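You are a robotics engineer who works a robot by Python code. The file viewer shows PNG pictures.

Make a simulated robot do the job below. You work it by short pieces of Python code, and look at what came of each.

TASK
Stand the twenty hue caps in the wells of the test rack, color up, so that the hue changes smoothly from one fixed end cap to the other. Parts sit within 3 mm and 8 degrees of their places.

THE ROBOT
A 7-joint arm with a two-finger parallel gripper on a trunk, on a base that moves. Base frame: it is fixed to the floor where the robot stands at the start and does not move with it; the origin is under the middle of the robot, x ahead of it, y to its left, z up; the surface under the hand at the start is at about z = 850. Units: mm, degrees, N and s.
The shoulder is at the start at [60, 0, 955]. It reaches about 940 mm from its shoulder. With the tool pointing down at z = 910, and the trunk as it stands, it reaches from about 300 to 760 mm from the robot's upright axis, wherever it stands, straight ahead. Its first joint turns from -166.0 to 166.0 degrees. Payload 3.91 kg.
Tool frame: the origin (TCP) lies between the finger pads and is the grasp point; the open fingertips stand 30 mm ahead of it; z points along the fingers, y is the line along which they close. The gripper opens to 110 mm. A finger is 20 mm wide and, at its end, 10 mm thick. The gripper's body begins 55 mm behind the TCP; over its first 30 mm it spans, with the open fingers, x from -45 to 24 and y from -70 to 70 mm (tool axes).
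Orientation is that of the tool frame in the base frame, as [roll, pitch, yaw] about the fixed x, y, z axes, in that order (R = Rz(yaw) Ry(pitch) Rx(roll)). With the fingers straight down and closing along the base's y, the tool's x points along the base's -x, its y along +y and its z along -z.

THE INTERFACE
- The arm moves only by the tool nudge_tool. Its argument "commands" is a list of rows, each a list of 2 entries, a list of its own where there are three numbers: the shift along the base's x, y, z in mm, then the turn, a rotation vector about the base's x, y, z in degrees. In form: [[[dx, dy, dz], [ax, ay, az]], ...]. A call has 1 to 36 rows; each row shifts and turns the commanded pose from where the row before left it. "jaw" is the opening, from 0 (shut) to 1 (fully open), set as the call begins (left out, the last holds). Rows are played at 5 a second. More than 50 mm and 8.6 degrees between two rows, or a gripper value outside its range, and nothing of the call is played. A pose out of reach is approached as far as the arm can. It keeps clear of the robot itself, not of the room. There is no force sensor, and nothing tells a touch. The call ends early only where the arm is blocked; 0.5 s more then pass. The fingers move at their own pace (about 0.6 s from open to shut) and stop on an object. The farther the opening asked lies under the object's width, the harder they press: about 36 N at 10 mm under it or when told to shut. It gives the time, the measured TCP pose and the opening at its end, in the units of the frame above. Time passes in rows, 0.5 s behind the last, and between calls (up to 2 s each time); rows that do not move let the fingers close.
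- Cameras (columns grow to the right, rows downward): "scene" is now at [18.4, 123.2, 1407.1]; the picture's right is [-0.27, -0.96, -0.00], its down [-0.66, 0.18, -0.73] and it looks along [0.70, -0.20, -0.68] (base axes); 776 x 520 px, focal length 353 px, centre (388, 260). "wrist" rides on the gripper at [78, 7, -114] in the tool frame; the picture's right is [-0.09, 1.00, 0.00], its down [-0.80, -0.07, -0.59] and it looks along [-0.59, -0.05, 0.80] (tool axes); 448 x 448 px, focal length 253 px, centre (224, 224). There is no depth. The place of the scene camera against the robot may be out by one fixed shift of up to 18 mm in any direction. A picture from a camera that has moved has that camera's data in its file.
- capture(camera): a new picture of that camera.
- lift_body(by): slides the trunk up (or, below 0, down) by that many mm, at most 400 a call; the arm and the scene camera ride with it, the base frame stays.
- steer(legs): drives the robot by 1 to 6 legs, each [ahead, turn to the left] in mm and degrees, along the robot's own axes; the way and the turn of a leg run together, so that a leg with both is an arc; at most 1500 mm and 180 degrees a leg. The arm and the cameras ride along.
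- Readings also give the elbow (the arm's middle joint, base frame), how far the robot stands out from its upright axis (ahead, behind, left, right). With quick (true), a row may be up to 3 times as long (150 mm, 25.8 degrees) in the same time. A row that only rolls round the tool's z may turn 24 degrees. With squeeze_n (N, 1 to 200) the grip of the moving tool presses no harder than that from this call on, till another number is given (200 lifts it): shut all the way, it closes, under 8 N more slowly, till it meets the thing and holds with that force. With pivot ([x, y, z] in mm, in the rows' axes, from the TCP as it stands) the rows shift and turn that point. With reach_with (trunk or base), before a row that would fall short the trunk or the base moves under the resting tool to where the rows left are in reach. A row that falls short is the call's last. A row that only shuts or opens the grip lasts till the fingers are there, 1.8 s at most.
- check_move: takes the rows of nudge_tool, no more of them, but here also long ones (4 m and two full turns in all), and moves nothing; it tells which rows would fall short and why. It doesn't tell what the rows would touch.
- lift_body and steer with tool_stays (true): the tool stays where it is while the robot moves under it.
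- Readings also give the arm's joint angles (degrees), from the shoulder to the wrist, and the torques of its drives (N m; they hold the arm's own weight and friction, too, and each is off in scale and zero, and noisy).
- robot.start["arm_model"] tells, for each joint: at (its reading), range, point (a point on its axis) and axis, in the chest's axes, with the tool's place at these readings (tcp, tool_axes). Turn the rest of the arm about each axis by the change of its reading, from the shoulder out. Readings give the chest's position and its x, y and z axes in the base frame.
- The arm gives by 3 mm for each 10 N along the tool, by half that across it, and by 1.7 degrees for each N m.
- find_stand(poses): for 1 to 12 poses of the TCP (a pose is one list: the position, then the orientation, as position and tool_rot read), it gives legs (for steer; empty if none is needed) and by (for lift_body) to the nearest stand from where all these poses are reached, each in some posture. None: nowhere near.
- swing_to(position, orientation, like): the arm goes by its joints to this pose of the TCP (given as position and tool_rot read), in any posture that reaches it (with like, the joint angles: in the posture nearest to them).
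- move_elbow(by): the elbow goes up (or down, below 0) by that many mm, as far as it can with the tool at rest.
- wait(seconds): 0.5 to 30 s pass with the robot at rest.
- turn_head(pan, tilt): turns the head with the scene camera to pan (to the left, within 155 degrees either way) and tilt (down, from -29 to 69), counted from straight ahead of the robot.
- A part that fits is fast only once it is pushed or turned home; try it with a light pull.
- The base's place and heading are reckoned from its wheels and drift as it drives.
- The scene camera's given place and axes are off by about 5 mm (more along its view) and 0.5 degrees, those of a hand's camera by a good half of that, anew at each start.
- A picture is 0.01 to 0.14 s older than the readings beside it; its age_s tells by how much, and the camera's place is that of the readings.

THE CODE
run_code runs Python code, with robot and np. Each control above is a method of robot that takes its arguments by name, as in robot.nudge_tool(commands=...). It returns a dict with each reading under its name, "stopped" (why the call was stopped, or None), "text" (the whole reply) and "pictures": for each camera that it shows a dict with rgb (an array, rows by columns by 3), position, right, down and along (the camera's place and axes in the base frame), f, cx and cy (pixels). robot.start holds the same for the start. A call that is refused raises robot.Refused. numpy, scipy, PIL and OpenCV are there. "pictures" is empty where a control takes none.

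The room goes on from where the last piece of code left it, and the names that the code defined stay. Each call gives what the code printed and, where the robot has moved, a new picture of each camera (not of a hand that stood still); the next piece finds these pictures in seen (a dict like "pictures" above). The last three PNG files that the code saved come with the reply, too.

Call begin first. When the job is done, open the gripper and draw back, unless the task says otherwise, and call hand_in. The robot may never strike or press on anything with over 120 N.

Request:
begin()

```text
The code runs in /workdir/runs/start0.
time: 0.0
position: [271.0, -356.1, 1103.1]
tool_rot: [180.0, 0.0, -180.0]
finger_gap: 110.0
joint angles: [-52.1, -31.8, -81.4, 96.1, -31.4, 89.2, -27.4]
joint torques: [-0.46, 9.05, 4.42, -7.72, 0.01, -0.06, -0.13]
elbow: [-30.8, -178.2, 1278.9]
trunk travel left (down, up): [-400.0, 210.0]
robot x, y, heading: [1.4, -0.2, 0.1]
stands out: [324.0, 250.0, 258.0, 426.0]
chest position: [-0.7, -0.2, 954.4]
chest axes: [[1.0, 0.0, 0.0], [0.0, 1.0, 0.0001], [0.0, -0.0001, 1.0]]
head pan, tilt: [-15.7, 43.1]
at 0 s; pictures: scene, wrist
```

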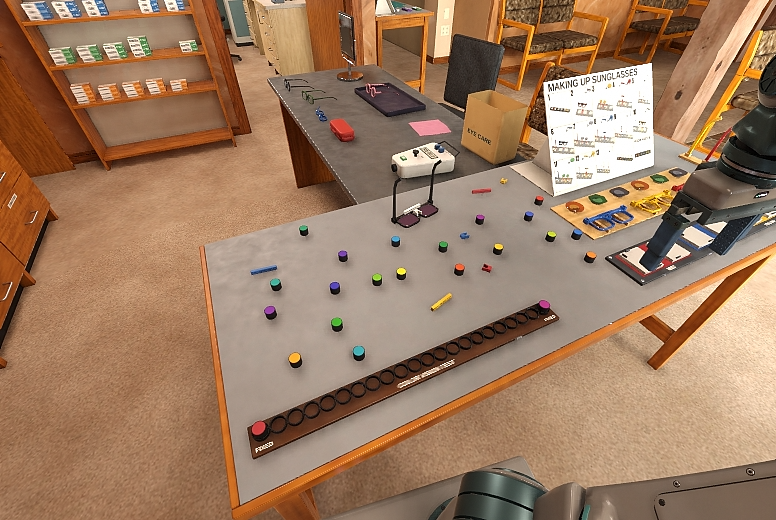

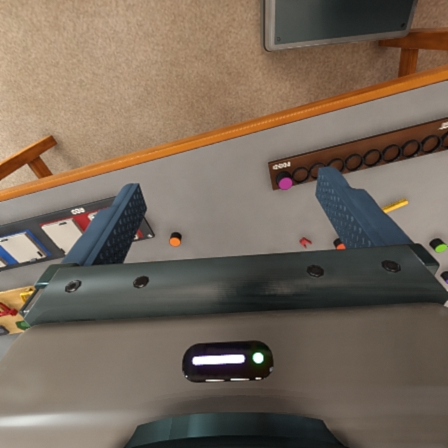

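```python
import json
from PIL import Image
s=robot.start
for k,v in s.items():
    if k!='pictures': print(k, v)
for k,p in s['pictures'].items():
    print(k,{a:b for a,b in p.items() if a!='rgb'})
im=Image.fromarray(s['pictures']['scene']['rgb'])
im.crop((200,150,680,500)).resize((1440,1050),Image.LANCZOS).save('a.png')
```

```text
stopped None
text time: 0.0
position: [271.0, -356.1, 1103.1]
tool_rot: [180.0, 0.0, -180.0]
finger_gap: 110.0
joint angles: [-52.1, -31.8, -81.4, 96.1, -31.4, 89.2, -27.4]
joint torques: [-0.46, 9.05, 4.42, -7.72, 0.01, -0.06, -0.13]
elbow: [-30.8, -178.2, 1278.9]
trunk travel left (down, up): [-400.0, 210.0]
robot x, y, heading: [1.4, -0.2, 0.1]
stands out: [324.0, 250.0, 258.0, 426.0]
chest position: [-0.7, -0.2, 954.4]
chest axes: [[1.0, 0.0, 0.0], [0.0, 1.0, 0.0001], [0.0, -0.0001, 1.0]]
head pan, tilt: [-15.7, 43.1]
time 0.0
position [271.0, -356.1, 1103.1]
tool_rot [180.0, 0.0, -180.0]
finger_gap 110.0
joint angles [-52.1, -31.8, -81.4, 96.1, -31.4, 89.2, -27.4]
joint torques [-0.46, 9.05, 4.42, -7.72, 0.01, -0.06, -0.13]
elbow [-30.8, -178.2, 1278.9]
trunk travel left (down, up) [-400.0, 210.0]
robot x, y, heading [1.4, -0.2, 0.1]
stands out [324.0, 250.0, 258.0, 426.0]
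chest position [-0.7, -0.2, 954.4]
chest axes [[1.0, 0.0, 0.0], [0.0, 1.0, 0.0001], [0.0, -0.0001, 1.0]]
head pan, tilt [-15.7, 43.1]
arm_model {'at': [-52.07, -31.82, -81.45, 96.13, -31.44, 89.24, -27.44], 'range': [[-164.0, 164.0], [-84.0, 118.0], [-147.0, 147.0], [2.0, 147.0], [-164.0, 164.0], [-115.0, 115.0], [-172.0, 172.0]], 'point': [[60.0, 0.1, -159.9], [60.0, 0.1, 0.1], [23.1, -47.3, 96.9], [-30.7, -177.2, 325.9], [60.0, -246.5, 356.7], [271.2, -356.1, 353.7], [271.2, -356.2, 283.7]], 'axis': [[0.0, -0.0001, -1.0], [-0.7888, 0.6146, 0.0], [-0.3241, -0.4159, 0.8497], [0.3991, 0.7542, 0.5214], [0.8874, -0.4608, -0.0127], [0.4608, 0.8875, -0.0003], [0.0003, -0.0005, -1.0]], 'slides': [False, False, False, False, False, False, False], 'tcp': [271.2, -356.2, 148.7], 'tool_axes': [[-1.0, 0.0001, -0.0003], [0.0001, 1.0, -0.0005], [0.0003, -0.0005, -1.0]]}
scene {'position': array([  18.4,  123.2, 1407.1]), 'right': array([-2.703e-01, -9.628e-01, -1.000e-04]), 'down': array([-0.6575,  0.1846, -0.7305]), 'along': array([ 0.7033, -0.1974, -0.683 ]), 'f': 352.6, 'cx': 388.0, 'cy': 260.0, 'age_s': 0.113}
wrist {'position': array([ 194.1, -350.5, 1218. ]), 'right': array([ 8.670e-02,  9.962e-01, -1.000e-04]), 'down': array([ 0.8008, -0.0695,  0.5949]), 'along': array([ 0.5927, -0.0516, -0.8038]), 'f': 253.4, 'cx': 224.0, 'cy': 224.0, 'age_s': 0.105}
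at 0 s; pictures: a.png
```

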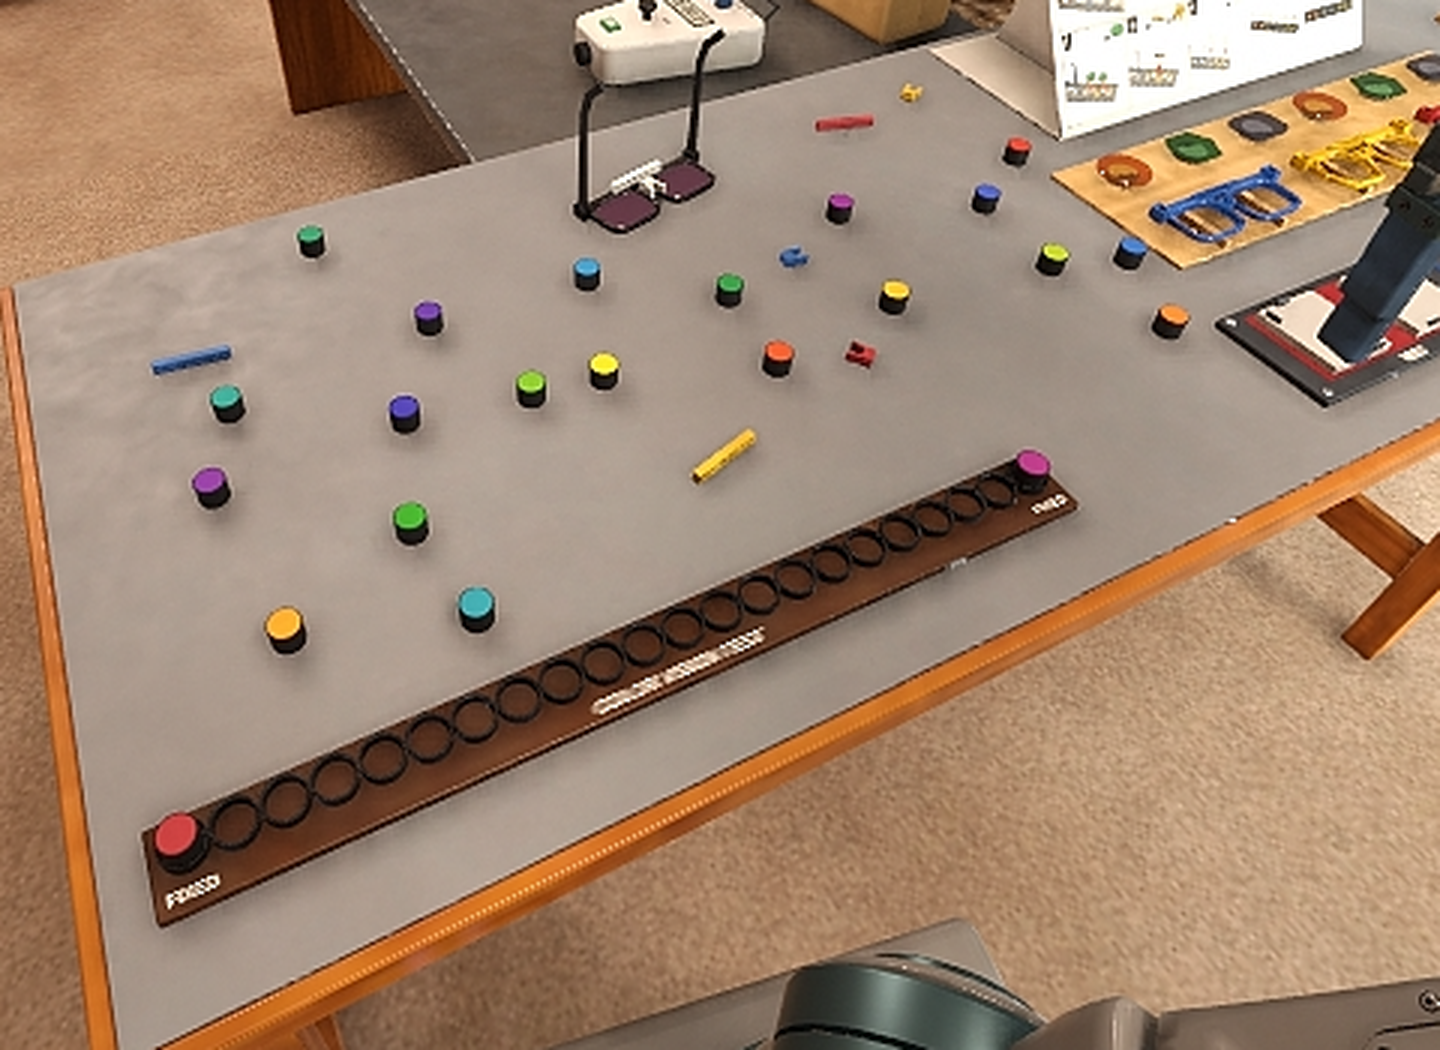

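```python
import cv2
from scipy.spatial.transform import Rotation as Rot
def ray(p,u,v):
    d=np.array(p['along'])+np.array(p['right'])*(u-p['cx'])/p['f']+np.array(p['down'])*(v-p['cy'])/p['f']
    return d/np.linalg.norm(d)
def bp(p,u,v,z):
    d=ray(p,u,v); o=np.array(p['position']); return o+d*(z-o[2])/d[2]
def proj(p,X):
    d=np.array(X,float)-np.array(p['position'])
    a=d@np.array(p['along'])
    return np.stack([p['cx']+p['f']*(d@np.array(p['right']))/a, p['cy']+p['f']*(d@np.array(p['down']))/a],-1)
S0=s['pictures']['scene']; W0=s['pictures']['wrist']
pts=[(311,235),(227,396),(211,480),(428,311),(404,406),(410,515),(285,622),(476,601),(531,381),(603,363),(587,267),(729,283),(777,351),(894,289),(839,201),(986,192),(1016,145),(1052,253),(1130,245),(1171,314),(176,833),(1033,463)]
import colorsys
for i,(a,b) in enumerate(pts):
    u,v=200+a/3,150+b/3
    c=S0['rgb'][int(v)-1:int(v)+1,int(u)-1:int(u)+2].reshape(-1,3).mean(0)
    print(i,np.round(bp(S0,u,v,870)),c.round(),round(colorsys.rgb_to_hsv(*c)[0]*360))
for a,b in [(142,832),(160,922),(1077,505),(8,287),(110,1040)]:
    print(bp(S0,200+a/3,150+b/3,855).round())
print(bp(W0,286,183,875),bp(W0,175,241,870))
Image.fromarray(W0['rgb']).resize((1344,1344),Image.LANCZOS).save('a.png')
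```

```text
0 [738. 137. 870.] [ 70. 170. 118.] 149
1 [570. 212. 870.] [ 66. 178. 158.] 169
2 [497. 226. 870.] [157.  67. 169.] 293
3 [620.  62. 870.] [122.  68. 173.] 271
4 [527.  95. 870.] [ 89.  72. 187.] 249
5 [434. 107. 870.] [ 75. 184.  48.] 108
6 [378. 188. 870.] [254. 178.  48.] 38
7 [362.  80. 870.] [ 69. 176. 181.] 182
8 [527.   5. 870.] [148. 208.  48.] 82
9 [530. -50. 870.] [252. 240.  43.] 56
10 [637. -69. 870.] [ 76. 166. 208.] 199
11 [ 588. -171.  870.] [ 63. 162.  74.] 127
12 [ 508. -175.  870.] [249.  98.  49.] 15
13 [ 547. -291.  870.] [252. 208.  51.] 47
14 [ 663. -302.  870.] [170.  66. 152.] 310
15 [ 641. -430.  870.] [ 96. 112. 203.] 231
16 [ 698. -497.  870.] [231.  88.  70.] 7
17 [ 553. -435.  870.] [208. 222.  56.] 65
18 [ 544. -503.  870.] [ 86. 131. 200.] 216
19 [ 464. -478.  870.] [252. 152.  61.] 29
20 [274. 250. 870.] [206.  68.  67.] 0
21 [ 366. -293.  870.] [193.  62. 140.] 324
[286. 270. 855.]
[240. 262. 855.]
[ 337. -312.  855.]
[755. 378. 855.]
[196. 283. 855.]
[ 378.67269313 -272.9934662   875.        ] [ 480.95654617 -463.89162178  870.        ]
at 0 s; pictures: a.png
```

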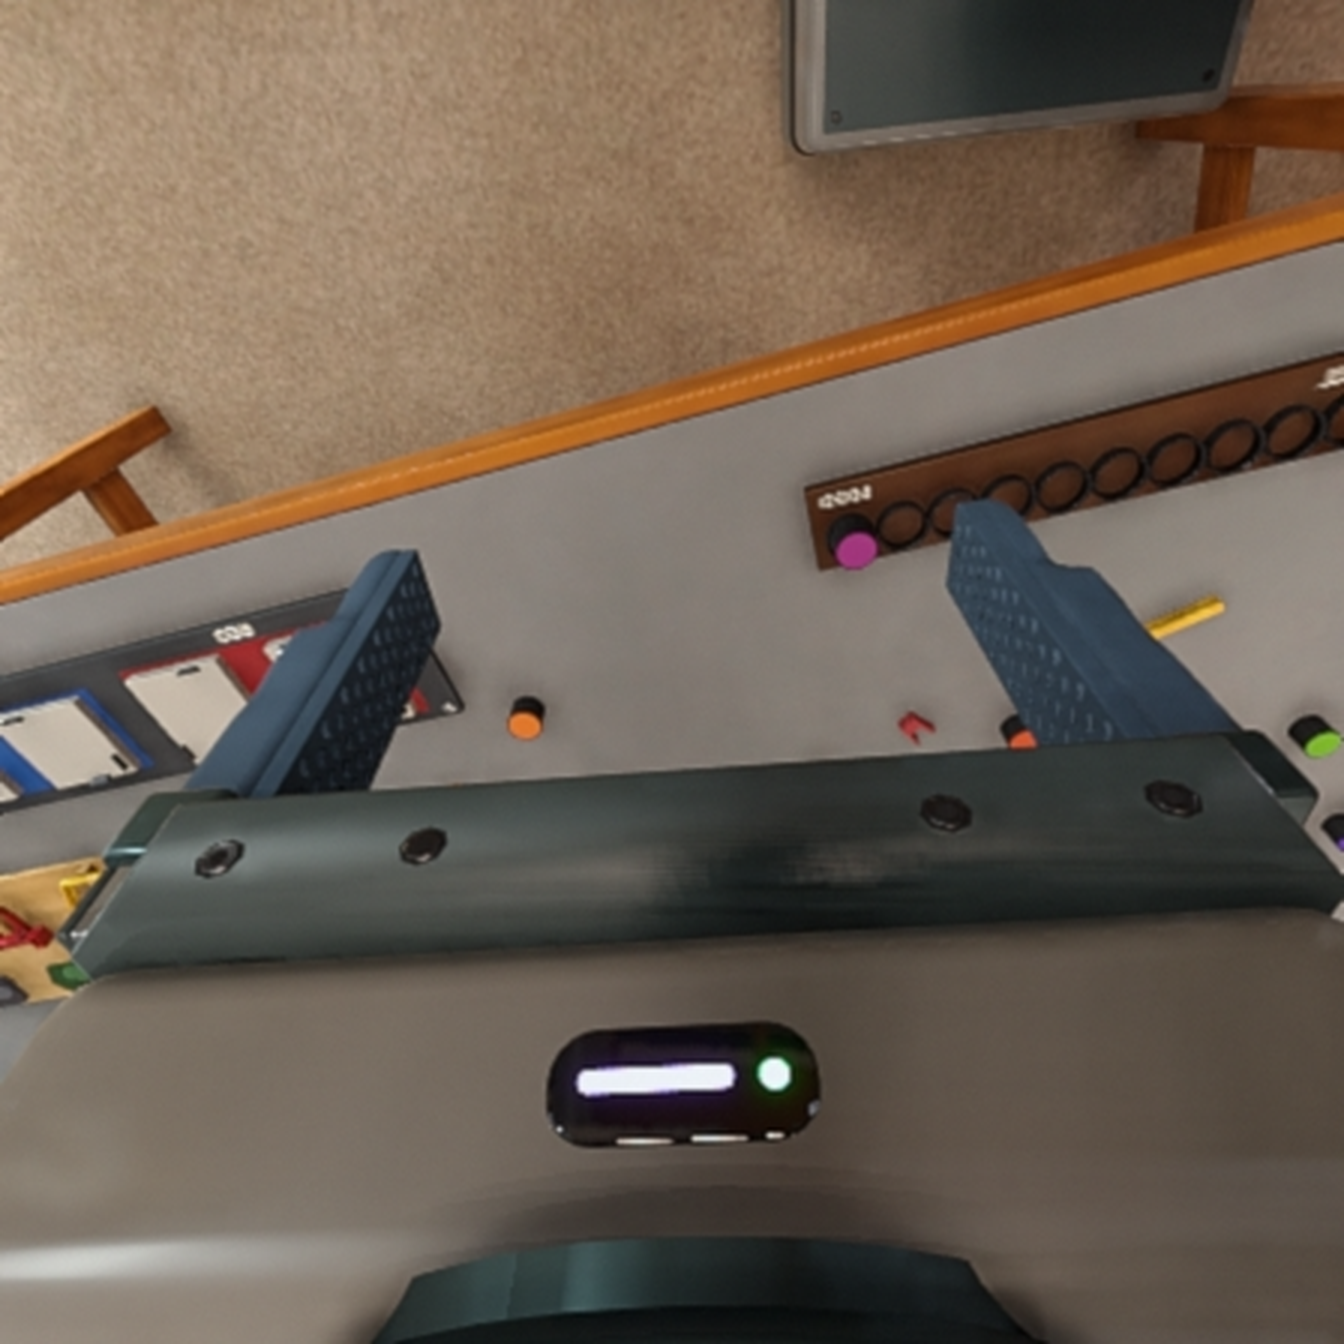

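```python
state={'r':s}
def Rof(r): return Rot.from_euler('xyz',r['tool_rot'],degrees=True)
def Rdown(psi):
    # fingers down; psi=0: closing along base y, camera on the -x side; psi turns about base z
    return Rot.from_euler('z',psi,degrees=True)*Rot.from_euler('xyz',[180,0,180],degrees=True)
def rows_to(p0,R0,p1,R1,step=45,astep=8):
    d=np.array(p1,float)-np.array(p0,float); rv=(R1*R0.inv()).as_rotvec(degrees=True)
    n=max(1,int(np.ceil(np.linalg.norm(d)/step)),int(np.ceil(np.linalg.norm(rv)/astep)))
    return [[list(map(float,d/n)),list(map(float,rv/n))] for _ in range(n)]
def chk(p1,R1,p0=None,R0=None):
    r=state['r']
    p0=r['position'] if p0 is None else p0; R0=Rof(r) if R0 is None else R0
    return robot.check_move(commands=rows_to(p0,R0,p1,R1))['text']
for psi in (0,99.6,-80.4):
    for p in [(366,-293,905),(320,-20,905),(274,250,905)]:
        print(psi,p,chk(p,Rdown(psi)),'\n')
for p in [(698,-497,890),(641,-430,890),(738,137,890),(544,-503,890),(663,-302,890)]:
    print(p,chk(p,Rdown(-30)),'\n')
print(bp(W0,267,51,250),bp(W0,267,51,350))
```

```text
0 (366, -293, 905) every row is in reach 

0 (320, -20, 905) every row is in reach 

0 (274, 250, 905) every row is in reach 

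99.6 (366, -293, 905) every row is in reach 

99.6 (320, -20, 905) every row is in reach 

99.6 (274, 250, 905) every row is in reach 

-80.4 (366, -293, 905) every row is in reach 

-80.4 (320, -20, 905) every row is in reach 

-80.4 (274, 250, 905) every row is in reach 

(698, -497, 890) would fall short: row 10, 11, 12 (row 10: the arm is stretched; short by 33.0 mm and 2.0 degrees; no clear posture reaches the last pose from here; it does with the base 200.0 mm ahead and 0.0 to the left; with reach_with the robot looks for a place from which the rows are in reach) 

(641, -430, 890) every row is in reach 

(738, 137, 890) would fall short: row 16 (row 16: joint 1 at its end (1 is at the shoulder); short by 26.0 mm and 1.0 degrees; another posture of the arm reaches the last pose; with reach_with the robot looks for a place from which the rows are in reach) 

(544, -503, 890) every row is in reach 

(663, -302, 890) every row is in reach 

[ 242.65670235 -218.57925039  250.        ] [ 237.64051409 -232.207427    350.        ]
at 0 s; pictures: scene, wrist
```

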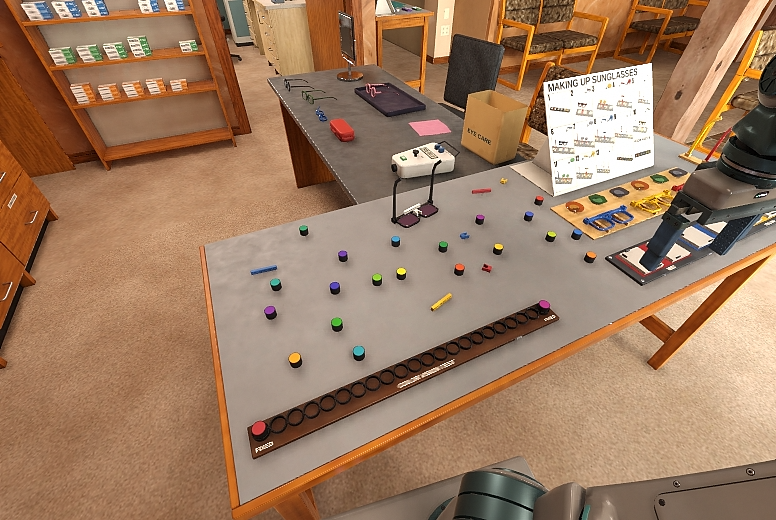

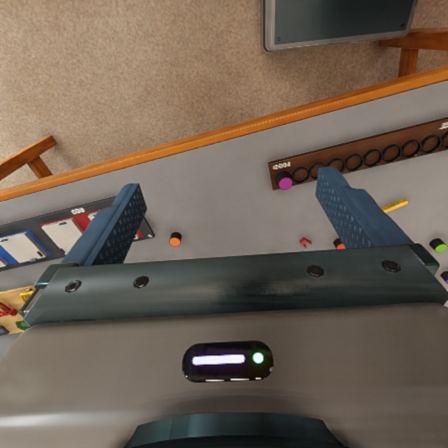

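```python
def eul(R): return [float(x) for x in R.as_euler('xyz',degrees=True)]
def show(r):
    print(r['time'],r['position'],r['tool_rot'],r['finger_gap'],r['joint angles'],'elbow',r['elbow'],'chest',r['chest position'],r['stopped'])
r=robot.swing_to(position=[430,-200,1080],orientation=eul(Rdown(0)),like=[28,20,0,90,0,70,0]); state['r']=r
show(r); print(r['text'])
```

```text
3.8 [429.9, -200.1, 1079.5] [180.0, 0.0, 179.9] 110.0 [36.0, 5.2, 8.2, 98.4, -0.8, 76.4, -27.5] elbow [121.0, -38.4, 1331.0] chest [-0.8, -0.3, 954.3] None
time: 3.8
position: [429.9, -200.1, 1079.5]
tool_rot: [180.0, 0.0, 179.9]
finger_gap: 110.0
joint angles: [36.0, 5.2, 8.2, 98.4, -0.8, 76.4, -27.5]
joint torques: [-0.3, -12.37, -0.63, -9.05, 0.12, -0.1, -0.11]
elbow: [121.0, -38.4, 1331.0]
trunk travel left (down, up): [-400.0, 210.0]
robot x, y, heading: [1.4, -0.2, 0.1]
stands out: [482.0, 250.0, 258.0, 271.0]
chest position: [-0.8, -0.3, 954.3]
chest axes: [[1.0, 0.0, 0.0001], [0.0, 1.0, 0.0002], [-0.0001, -0.0002, 1.0]]
head pan, tilt: [-15.7, 43.1]
at 4 s; pictures: scene, wrist
```

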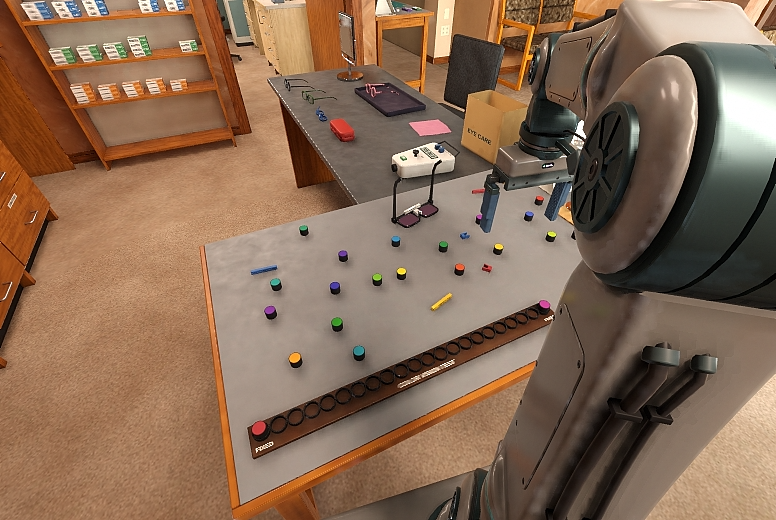

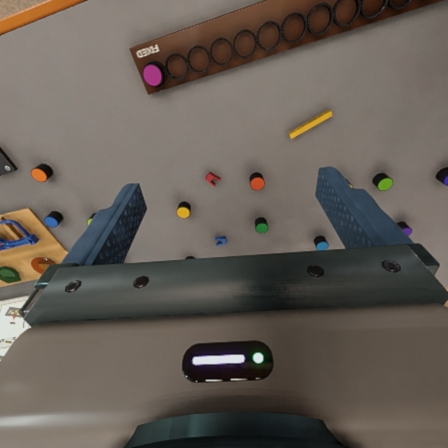

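```python
def go(p,R,jaw=None,step=45,astep=8,verbose=False,**kw):
    r=state['r']
    rows=rows_to(r['position'],Rof(r),p,R,step,astep)
    if jaw is not None: kw['jaw']=jaw
    while rows:
        r=robot.nudge_tool(commands=rows[:36],**kw); rows=rows[36:]
        state['r']=r
        if r['stopped']: print('STOPPED',r['stopped']); break
    e=np.array(r['position'])-np.array(p); ea=(Rof(r)*R.inv()).magnitude()*57.3
    if verbose or np.linalg.norm(e)>3 or ea>2: print('go',np.round(p,1),'err',e.round(1),round(ea,2),r['joint angles'],r['finger_gap'])
    return r
shots=[]
def snap(tag=''):
    c=robot.capture(camera='wrist')
    p=dict(c['pictures']['wrist']); r=c if 'position' in c else state['r']
    p['tcp']=np.array(r['position']); p['R']=Rof(r); p['tag']=tag; p['gap']=r['finger_gap']
    shots.append(p); return p
def sheet(ps,name='a.png',cols=3,crop=(0,0,448,280),sc=1.5):
    w=int((crop[2]-crop[0])*sc);h=int((crop[3]-crop[1])*sc)
    rws=(len(ps)+cols-1)//cols
    o=Image.new('RGB',(w*cols,h*rws))
    for i,p in enumerate(ps):
        a=p['rgb'] if isinstance(p,dict) else p
        o.paste(Image.fromarray(a).crop(crop).resize((w,h),Image.LANCZOS),((i%cols)*w,(i//cols)*h))
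    o.save(name)
c=robot.capture(camera='wrist'); print(c.keys())
snap()
for p,psi in [((430,-280,980),0),((400,-150,980),0),((380,0,980),0),((360,150,980),0),((340,250,980),0)]:
    r=go(p,Rdown(psi),verbose=True); snap()
sheet(shots)
```

```text
dict_keys(['stopped', 'text', 'taken', 'pictures'])
go [ 430 -280  980] err [-0.9  1.  -0.2] 0.1 [40.6, 15.1, 4.1, 102.2, -1.1, 62.7, -35.9] 110.0
go [ 400 -150  980] err [0.4 0.5 0.9] 0.22 [32.1, 2.0, 8.6, 118.9, -0.6, 58.9, -23.1] 110.0
go [380   0 980] err [-1.3  1.1 -1. ] 0.32 [20.7, -5.9, 19.4, 127.4, 2.2, 58.2, -2.8] 110.0
go [360 150 980] err [ 0.5 -1.5 -1.4] 0.22 [9.1, -3.7, 34.1, 124.9, 2.3, 58.3, 23.6] 110.0
go [340 250 980] err [-0.2 -1.  -0.4] 0.6 [-0.2, 3.4, 42.9, 118.4, -2.5, 58.7, 44.6] 110.0
at 10 s; pictures: scene, wrist
```

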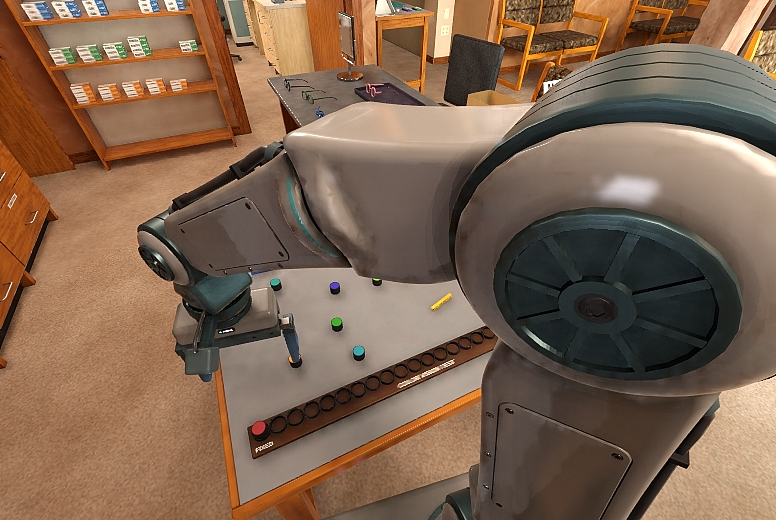

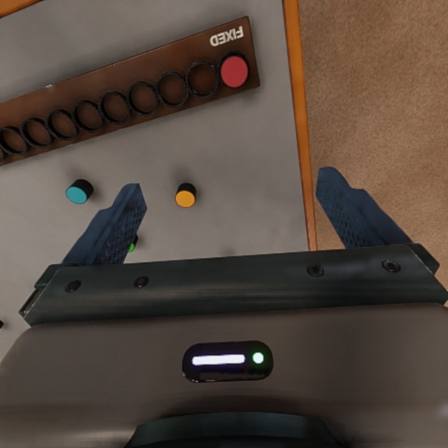

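View /workdir/runs/start0/a.png

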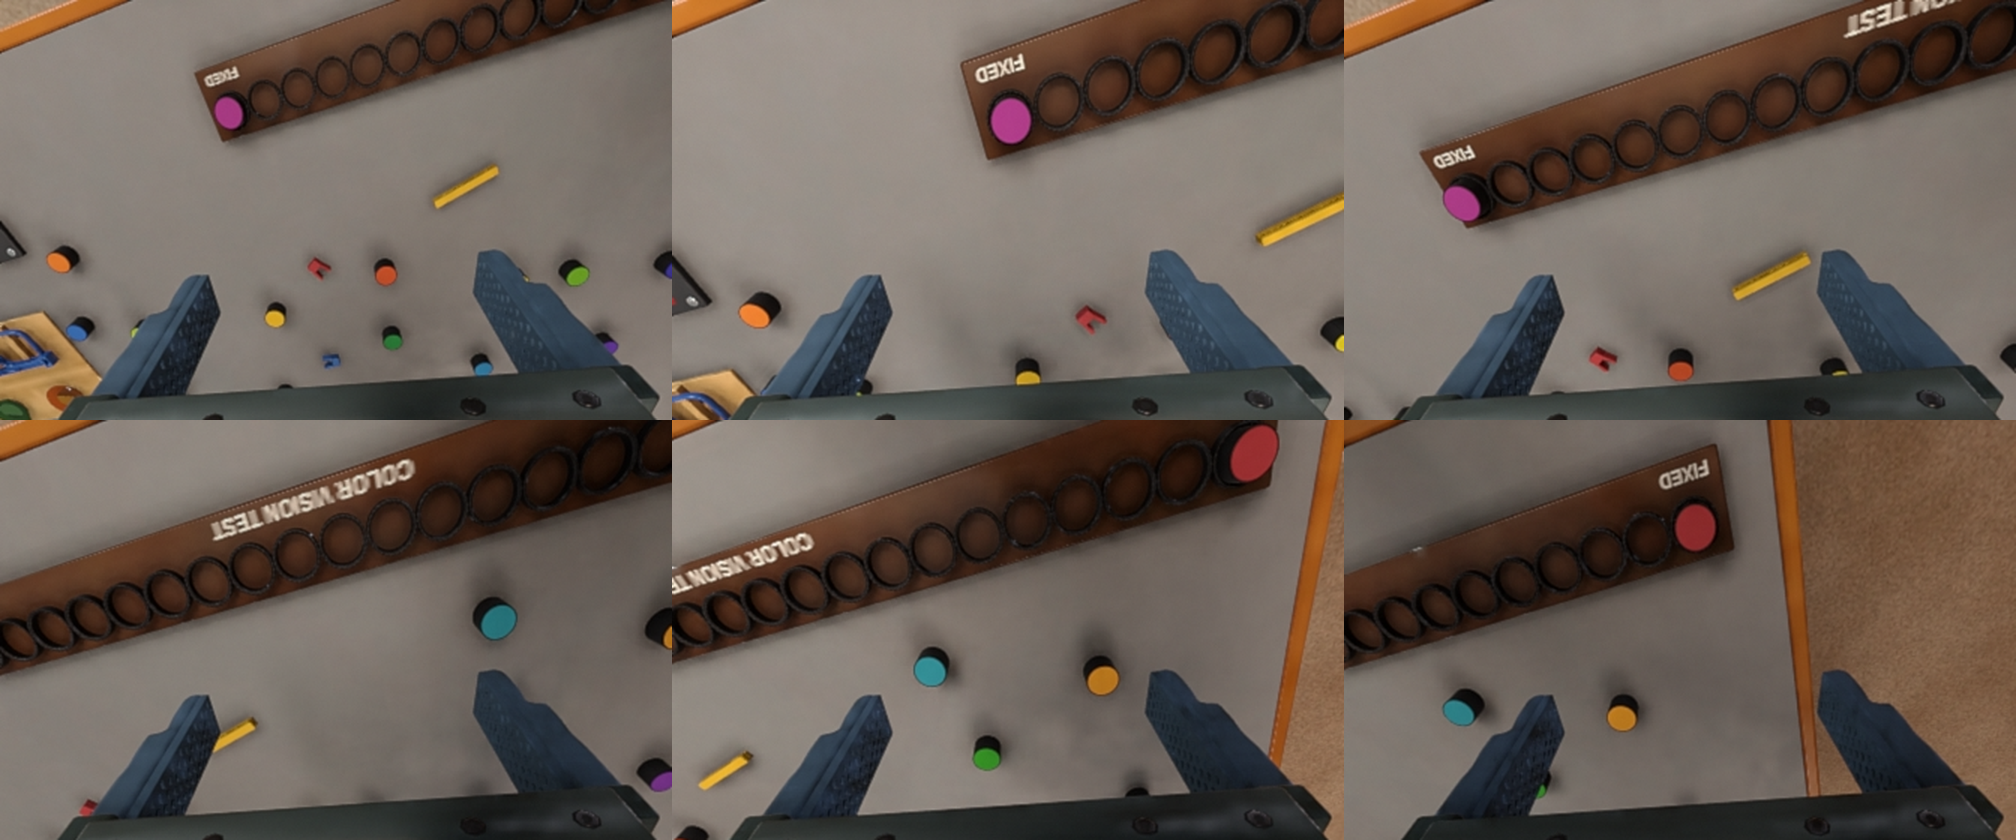

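```python
n0=len(shots)
for p,psi in [((290,200,980),-80),((400,130,980),-80),((520,120,1000),-80),((480,-60,1000),-80),((370,-330,980),-80),((500,-330,1000),-80),((520,-470,1000),-80),
              ((540,-400,1030),0),((530,-380,1000),100),((370,-260,980),100),((520,-130,1000),100),((520,130,1000),100),((420,200,980),100),((290,280,980),100),((560,150,1020),0)]:
    r=go(p,Rdown(psi),verbose=True); snap()
sheet(shots[n0:],'b.png',cols=4,sc=1.1)
```

```text
go [290 200 980] err [ 0.8 -0.7  2.5] 0.51 [10.8, -12.1, 45.5, 129.3, 10.3, 59.3, 108.7] 110.0
go [400 130 980] err [ 3.9  0.2 -2.3] 0.22 [17.5, 2.4, 39.2, 119.6, -1.7, 58.7, 102.4] 110.0
go [ 520  120 1000] err [-1.5 -1.2  3.5] 0.24 [14.1, 18.2, 35.6, 97.8, -11.3, 67.7, 104.4] 110.0
go [ 480  -60 1000] err [-1.8  1.3 -3.4] 0.32 [34.9, 9.4, 30.0, 108.3, -5.2, 63.5, 77.3] 110.0
go [ 370 -330  980] err [-0.8  0.2 -0.4] 0.3 [60.5, 14.0, 16.0, 104.4, -4.2, 62.3, 37.3] 110.0
go [ 500 -330 1000] err [-0.3  0.6  1. ] 0.37 [48.0, 27.7, 16.5, 80.8, -8.0, 72.9, 48.9] 110.0
go [ 520 -470 1000] err [ 1.6 -0.9 -0.4] 0.51 [51.3, 48.6, 14.6, 44.3, -10.6, 87.9, 38.6] 110.0
go [ 540 -400 1030] err [-1.5 -0.3  0.7] 0.59 [54.2, 42.1, 30.6, 54.7, -19.8, 87.3, -29.5] 110.0
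go [ 530 -380 1000] err [0.4 0.6 0.3] 0.47 [64.7, 43.7, 50.0, 65.8, -32.2, 83.4, -120.3] 110.0
go [ 370 -260  980] err [-1.5  0.8  1.8] 0.22 [98.1, 13.8, 66.1, 113.2, -14.5, 61.7, -125.8] 110.0
go [ 520 -130 1000] err [ 0.7 -1.2  1.7] 0.51 [60.3, 25.9, 59.7, 97.0, -23.8, 71.1, -94.8] 110.0
go [ 520  130 1000] err [ 1.3  1.  -1.3] 0.17 [28.7, 26.3, 59.8, 97.1, -24.0, 70.5, -63.4] 110.0
go [420 200 980] err [-3.7 -2.4 -0.9] 0.17 [28.8, 16.0, 67.0, 112.6, -16.6, 62.1, -54.8] 110.0
go [290 280 980] err [ 1.3 -0.6 -2.8] 0.57 [23.0, 3.2, 75.4, 120.8, -3.6, 58.0, -45.8] 110.0
go [ 560  150 1020] err [1.5 2.2 0.7] 0.59 [11.6, 26.5, 40.2, 85.0, -16.7, 74.8, 30.3] 110.0
at 35 s; pictures: scene, wrist, b.png
```

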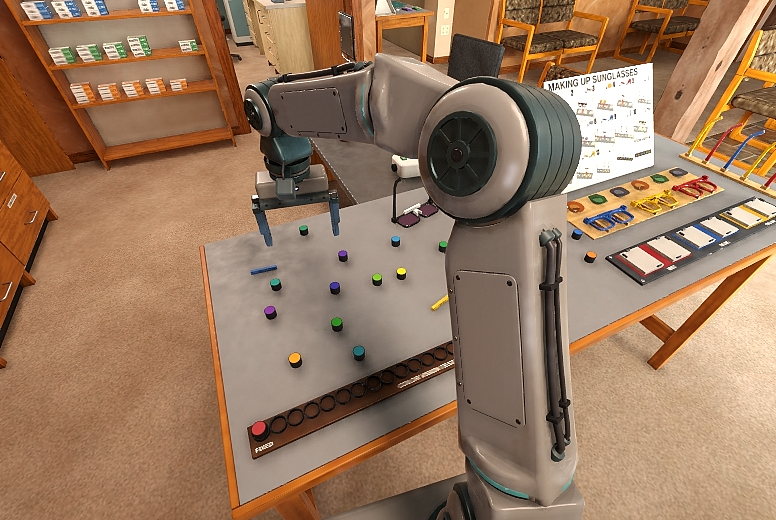

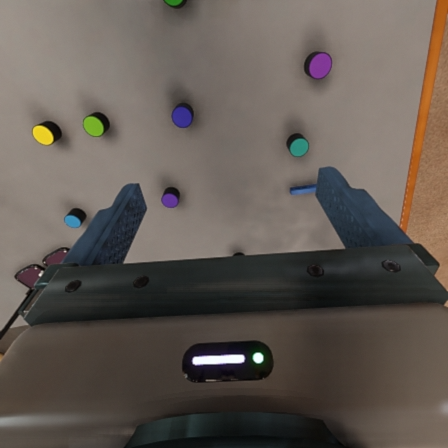

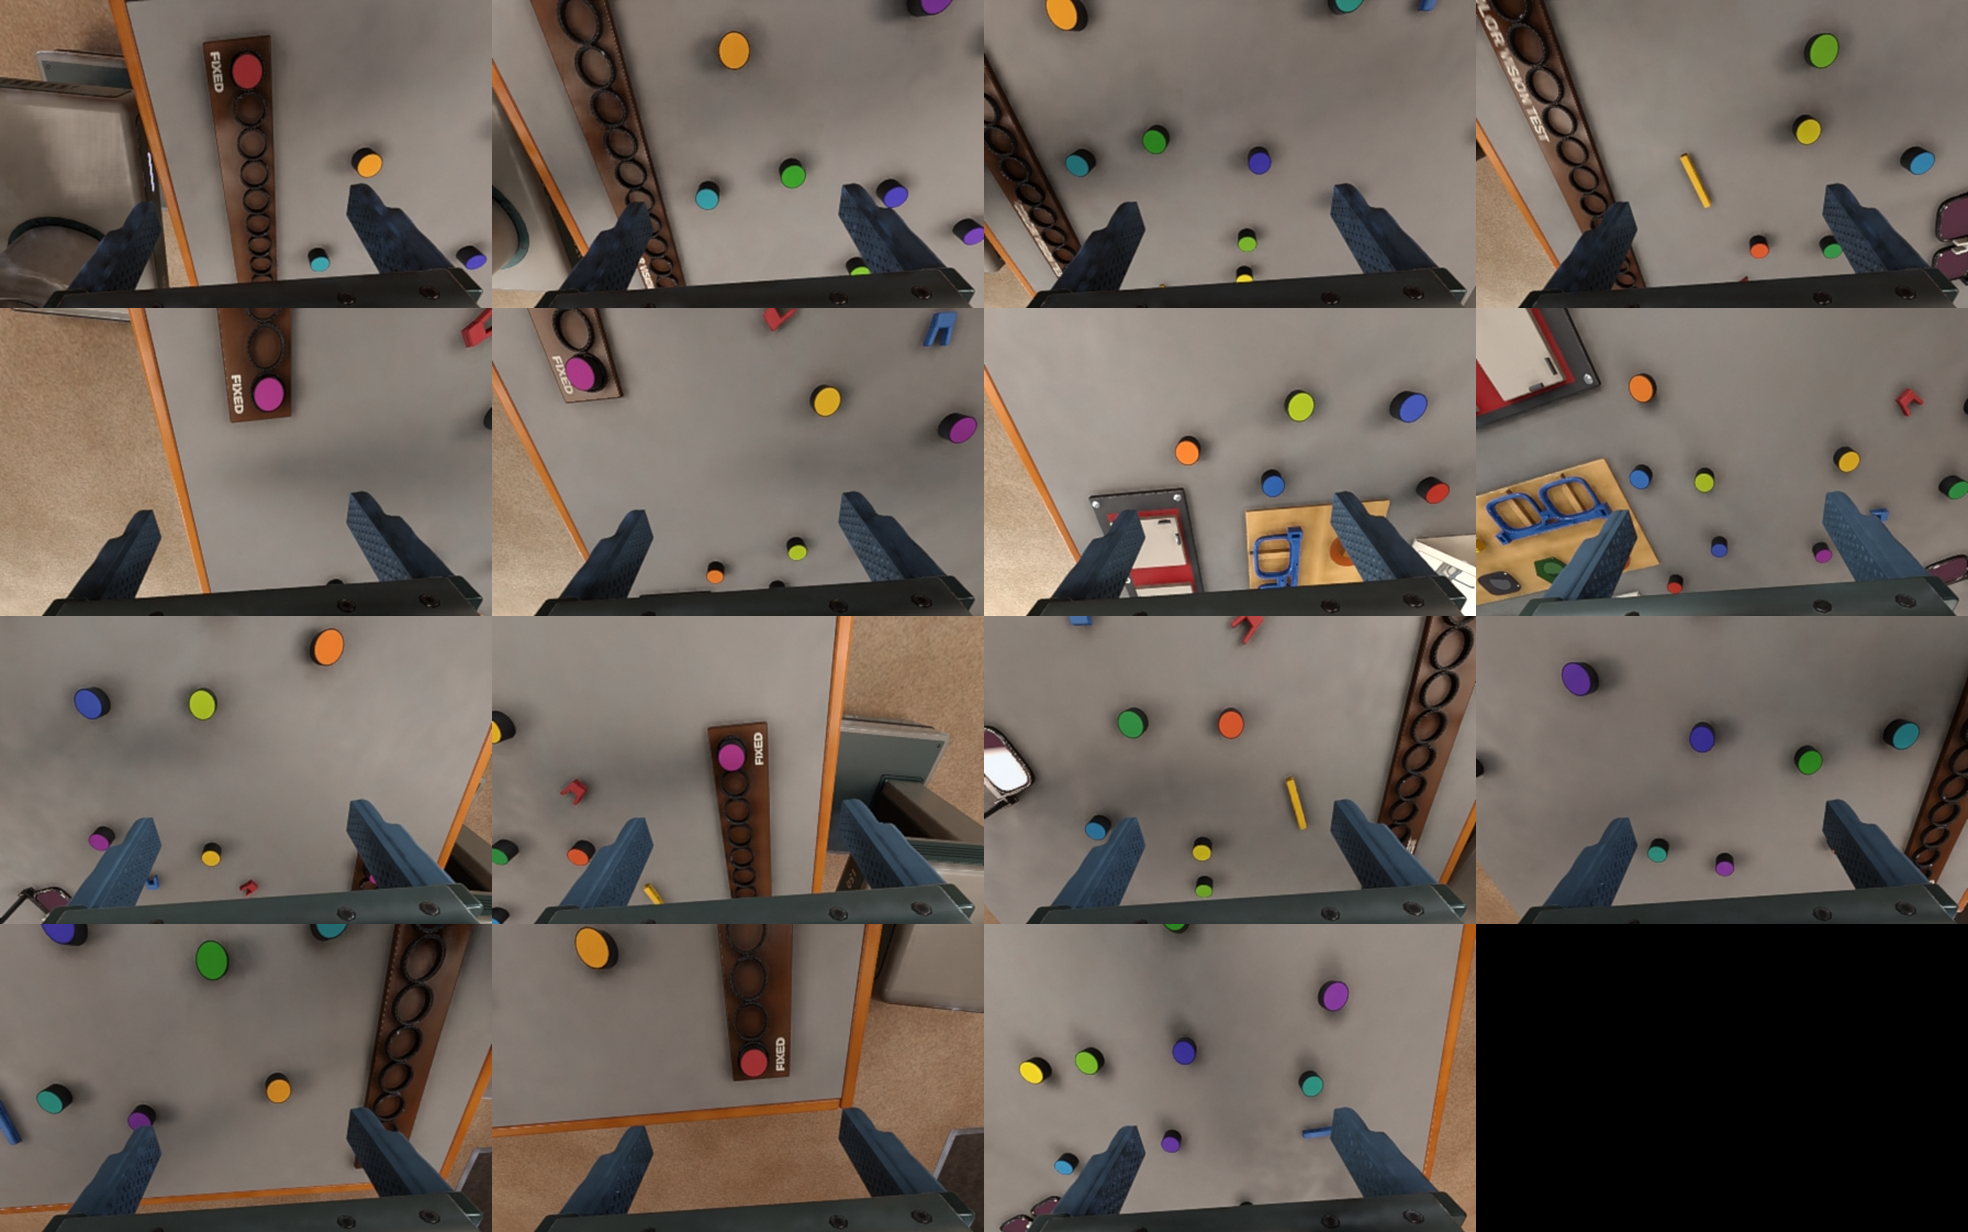

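View /workdir/runs/start0/b.png

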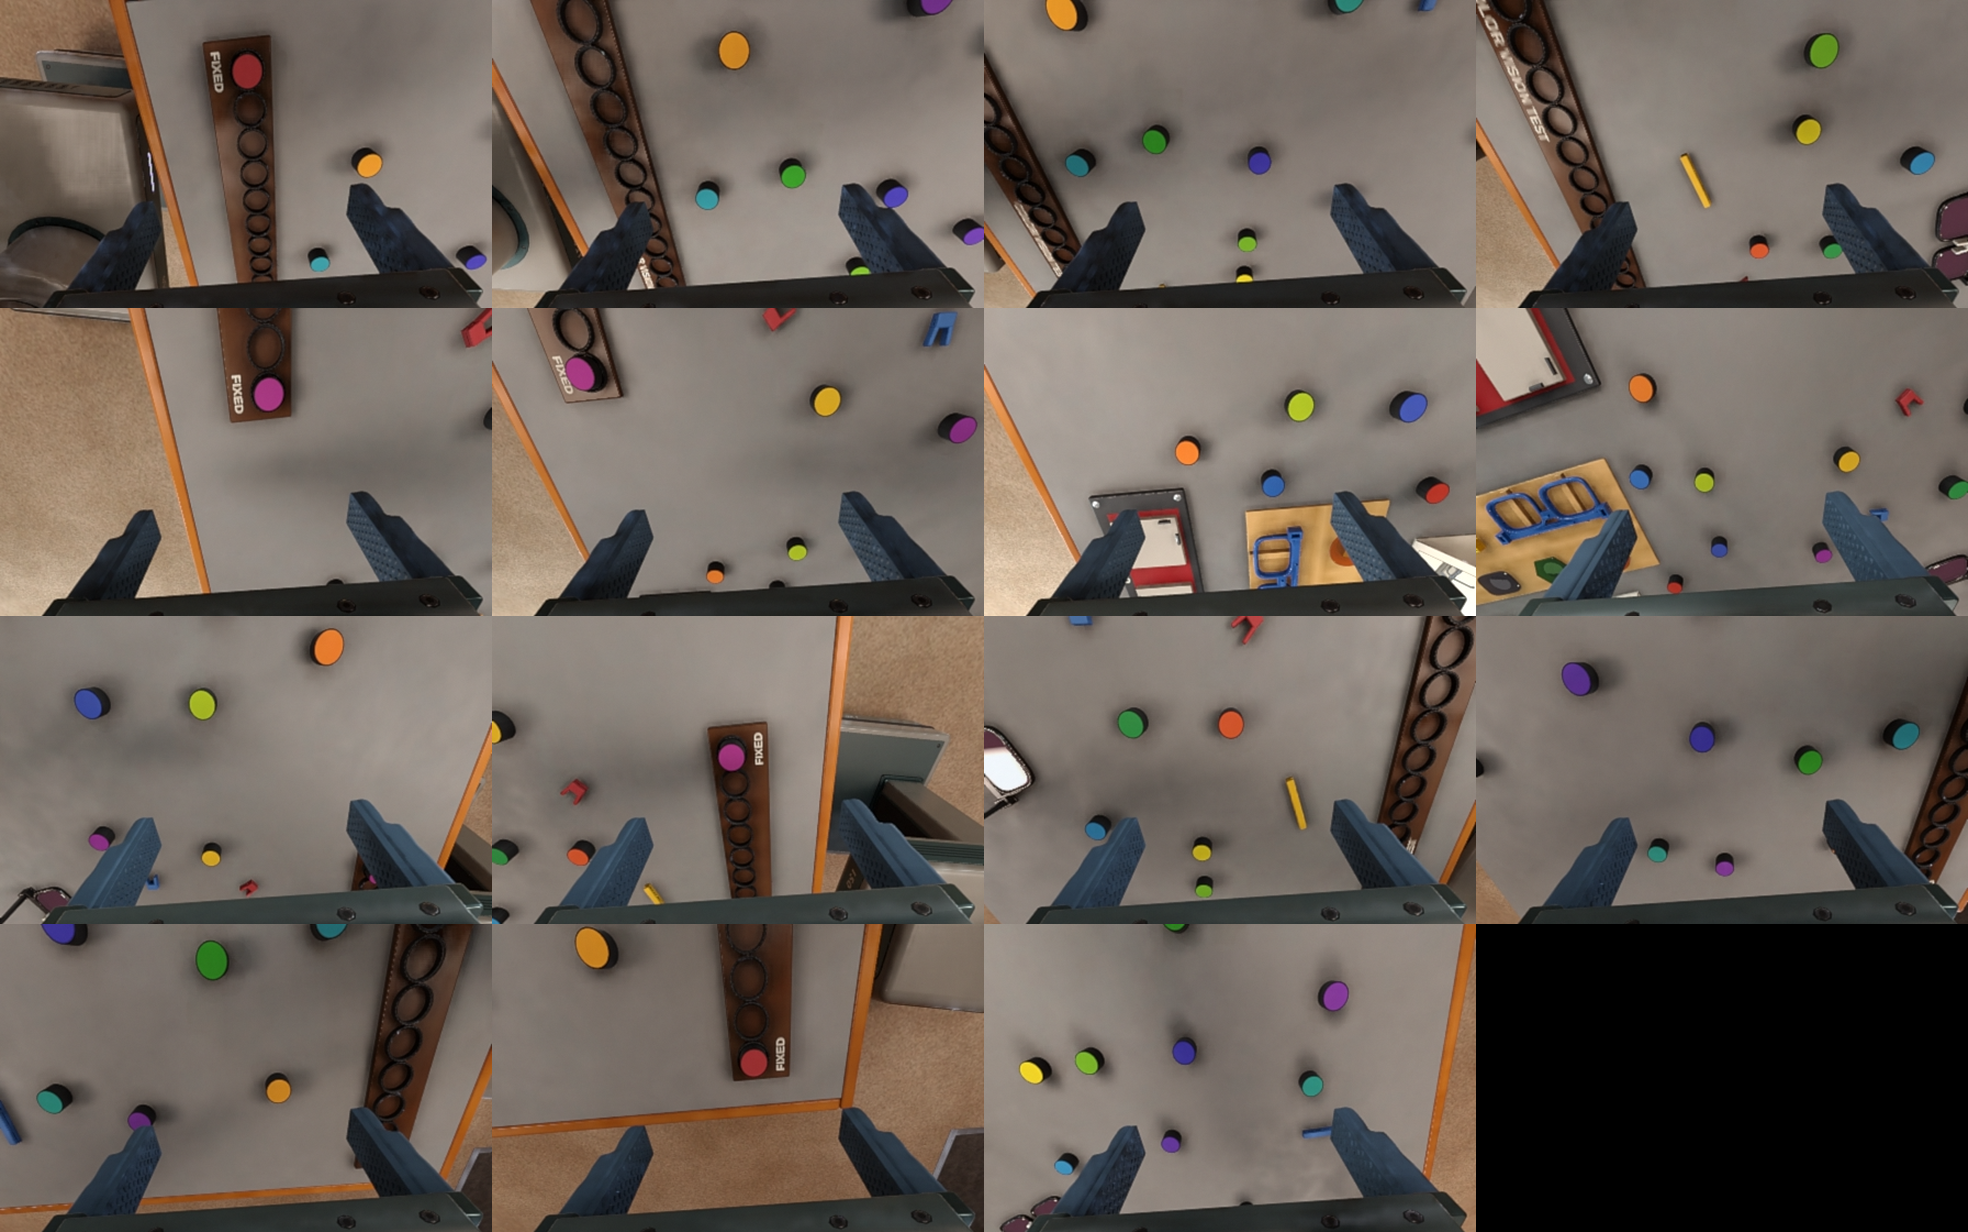

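```python
from scipy.optimize import least_squares
from scipy import ndimage as ndi
caps0={i:bp(S0,200+a/3,150+b/3,870) for i,(a,b) in enumerate(pts)}
hue0={}
for i,(a,b) in enumerate(pts):
    u,v=200+a/3,150+b/3
    c=S0['rgb'][int(v)-1:int(v)+1,int(u)-1:int(u)+2].reshape(-1,3).mean(0); hue0[i]=colorsys.rgb_to_hsv(*c)[0]*360
def bpv(p,uv,z):
    uv=np.atleast_2d(uv)
    d=np.array(p['along'])[None]+np.outer((uv[:,0]-p['cx'])/p['f'],p['right'])+np.outer((uv[:,1]-p['cy'])/p['f'],p['down'])
    o=np.array(p['position']); return o+d*((z-o[2])/d[:,2])[:,None]
def fitcirc(xy):
    A=np.c_[2*xy,np.ones(len(xy))]; b=(xy**2).sum(1); w=np.linalg.lstsq(A,b,rcond=None)[0]
    r=np.sqrt(w[2]+w[0]**2+w[1]**2); res=np.linalg.norm(xy-w[:2],axis=1)-r
    return w[:2],r,res
def blobs(p,z=870):
    rgb=p['rgb'].astype(np.float32)
    hsv=cv2.cvtColor(rgb/255,cv2.COLOR_RGB2HSV)
    ch=rgb.max(2)-rgb.min(2)
    m=(hsv[...,1]>0.5)&(ch>45)&((hsv[...,2]>0.52)|((hsv[...,0]>60)&(hsv[...,0]<350))|(hsv[...,0]<6)|(hsv[...,0]>350))
    m=ndi.binary_opening(m,iterations=2)
    lab,n=ndi.label(m); out=[]
    for k in range(1,n+1):
        mk=lab==k; A=mk.sum()
        if A<60 or A>4000: continue
        ys,xs=np.nonzero(mk)
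        if ys.min()<2 or xs.min()<2 or xs.max()>rgb.shape[1]-3: continue
        core=ndi.binary_erosion(mk,iterations=2)
        if core.sum()<5: continue
        col=np.median(rgb[core],0); cc=np.array([xs.mean(),ys.mean()])
        # chroma-direction image
        cd=col-col.mean(); val=(rgb-rgb.mean(2,keepdims=True))@cd/(cd@cd)
        r0=np.sqrt(A/np.pi); E=[]
        for a in np.linspace(0,2*np.pi,48,endpoint=False):
            t=np.arange(0,r0*1.8+3,0.2); X=cc[0]+t*np.cos(a); Y=cc[1]+t*np.sin(a)
            vv=ndi.map_coordinates(val,[Y,X],order=1)
            j=np.argmax(vv<0.5)
            if j==0: continue
            tt=t[j-1]+0.2*(vv[j-1]-0.5)/(vv[j-1]-vv[j]); E.append([cc[0]+tt*np.cos(a)+0.5,cc[1]+tt*np.sin(a)+0.5])
        if len(E)<40: continue
        E=np.array(E); W=bpv(p,E,z); c2,rr,res=fitcirc(W[:,:2])
        out.append(dict(E=E,c=np.r_[c2,z],r=rr,rms=res.std(),col=col,hue=colorsys.rgb_to_hsv(*col)[0]*360,uv=proj(p,np.r_[c2,z])))
    return out
obs=[]
for si,p in enumerate(shots):
    for b in blobs(p):
        if b['rms']/b['r']>0.06 or not 6<b['r']<14: continue
        ds={i:np.linalg.norm(b['c'][:2]-c[:2]-[10,12]) for i,c in caps0.items()}
        i=min(ds,key=ds.get)
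        if ds[i]<35:
            obs.append((si,i,b)); 
for i in range(22):
    print(i,round(hue0[i]),[ (si,*b['c'][:2].round(1).tolist(),round(b['r'],1),round(b['hue'])) for si,j,b in obs if j==i])
for p in shots[:8]:
    print(p['R'].inv().apply(p['position']-p['tcp']).round(2),p['R'].inv().apply(p['along']).round(4))
```

```text
0 149 []
1 169 [(17, 582.2, 225.9, np.float64(9.5), 169), (18, 579.8, 226.4, np.float64(9.5), 170), (20, 586.6, 230.0, np.float64(9.6), 170)]
2 293 [(17, 509.3, 238.6, np.float64(9.7), 288), (20, 513.4, 242.7, np.float64(9.8), 287)]
3 271 [(17, 633.5, 75.2, np.float64(9.7), 266), (20, 638.1, 78.6, np.float64(9.8), 267)]
4 249 [(6, 543.7, 110.1, np.float64(9.7), 246), (7, 543.5, 109.7, np.float64(9.8), 246), (8, 544.6, 110.6, np.float64(9.8), 245), (17, 540.4, 107.9, np.float64(9.7), 245), (20, 544.6, 111.5, np.float64(9.7), 245)]
5 108 [(4, 448.0, 124.7, np.float64(9.7), 111), (7, 450.3, 120.2, np.float64(9.7), 110), (8, 450.9, 120.8, np.float64(9.8), 112), (17, 447.4, 118.3, np.float64(9.7), 112), (18, 445.1, 119.1, np.float64(9.7), 112)]
6 38 [(4, 392.0, 206.1, np.float64(9.9), 35), (5, 391.6, 205.0, np.float64(9.9), 35), (6, 395.4, 201.9, np.float64(9.9), 34), (7, 394.0, 201.6, np.float64(9.8), 35), (18, 388.8, 200.6, np.float64(9.9), 35), (19, 390.3, 202.2, np.float64(9.8), 35)]
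7 182 [(3, 376.7, 94.3, np.float64(9.7), 185), (4, 376.7, 97.4, np.float64(9.6), 184), (5, 376.6, 97.0, np.float64(9.5), 184), (6, 379.7, 93.8, np.float64(9.5), 185), (7, 379.0, 92.9, np.float64(9.5), 185), (8, 379.1, 93.1, np.float64(9.6), 185), (17, 376.1, 90.7, np.float64(9.7), 185)]
8 82 [(0, 542.8, 21.1, np.float64(10.0), 85), (8, 545.0, 19.7, np.float64(9.9), 84), (9, 544.8, 18.8, np.float64(9.7), 86), (16, 539.9, 15.5, np.float64(9.8), 85), (20, 545.0, 20.7, np.float64(9.9), 85)]
9 56 [(9, 548.5, -35.7, np.float64(9.8), 53), (16, 543.4, -39.0, np.float64(9.9), 52), (20, 548.6, -34.4, np.float64(10.0), 52)]
10 199 [(0, 654.7, -52.4, np.float64(9.6), 200), (9, 655.3, -53.4, np.float64(9.6), 200), (16, 650.9, -57.2, np.float64(9.7), 202), (20, 656.6, -52.4, np.float64(9.7), 200)]
11 127 [(0, 606.1, -155.0, np.float64(9.6), 129), (9, 607.8, -155.1, np.float64(9.7), 131), (16, 603.0, -159.1, np.float64(9.7), 130)]
12 15 [(0, 525.3, -161.3, np.float64(10.1), 15), (2, 524.8, -161.3, np.float64(10.0), 14), (9, 528.0, -161.6, np.float64(10.0), 15), (15, 521.2, -164.7, np.float64(10.0), 15), (16, 522.7, -165.3, np.float64(9.9), 15)]
13 47 [(0, 564.8, -276.2, np.float64(10.0), 43), (11, 566.0, -279.0, np.float64(9.9), 44), (13, 563.9, -278.1, np.float64(9.9), 44), (14, 560.3, -281.3, np.float64(9.9), 44)]
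14 310 [(11, 683.0, -289.3, np.float64(9.9), 305), (13, 679.9, -288.3, np.float64(9.8), 305), (14, 676.6, -290.7, np.float64(9.8), 305)]
15 231 [(12, 663.8, -418.2, np.float64(9.9), 230), (13, 659.3, -416.0, np.float64(9.7), 230), (14, 657.1, -418.7, np.float64(9.8), 229)]
16 7 [(12, 721.6, -485.1, np.float64(10.0), 6), (13, 716.2, -482.3, np.float64(10.0), 6)]
17 65 [(11, 574.2, -424.5, np.float64(9.9), 67), (12, 575.6, -425.5, np.float64(9.9), 67), (13, 572.1, -423.1, np.float64(9.8), 67), (14, 569.6, -426.2, np.float64(9.8), 67)]
18 216 [(0, 563.4, -488.6, np.float64(9.9), 215), (12, 566.1, -491.8, np.float64(9.8), 216), (13, 562.5, -488.7, np.float64(9.7), 214)]
19 29 [(0, 484.4, -465.6, np.float64(10.1), 25), (1, 484.8, -466.7, np.float64(10.1), 25), (11, 485.8, -467.3, np.float64(10.0), 26), (12, 486.8, -468.8, np.float64(9.9), 25), (13, 484.2, -465.9, np.float64(9.9), 25), (14, 481.7, -469.6, np.float64(9.8), 25)]
20 0 [(4, 283.7, 268.1, np.float64(10.3), 359), (5, 284.8, 262.6, np.float64(10.2), 359), (6, 287.5, 259.6, np.float64(10.2), 359), (19, 281.1, 262.8, np.float64(10.4), 359)]
21 324 [(0, 380.0, -276.6, np.float64(10.5), 321), (1, 380.4, -274.3, np.float64(10.3), 321), (2, 382.0, -277.8, np.float64(10.2), 321), (10, 382.0, -277.6, np.float64(10.3), 321), (11, 377.7, -277.7, np.float64(10.1), 320), (15, 376.1, -274.4, np.float64(10.3), 321)]
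[  78.01    6.06 -116.1 ] [-0.5932 -0.0522  0.8034]
[  77.11    5.77 -115.8 ] [-0.5934 -0.0541  0.8031]
[  77.5     6.   -114.76] [-0.5927 -0.0528  0.8037]
[  78.57    5.01 -114.91] [-0.5927 -0.0506  0.8038]
[  78.89    6.24 -114.72] [-0.5926 -0.0499  0.804 ]
[  77.54    6.35 -114.13] [-0.5908 -0.0503  0.8052]
[  76.81    7.23 -114.03] [-0.5921 -0.0531  0.8041]
[  77.54    5.93 -114.11] [-0.5924 -0.0519  0.804 ]
at 35 s; pictures: none, as the robot has not moved
```

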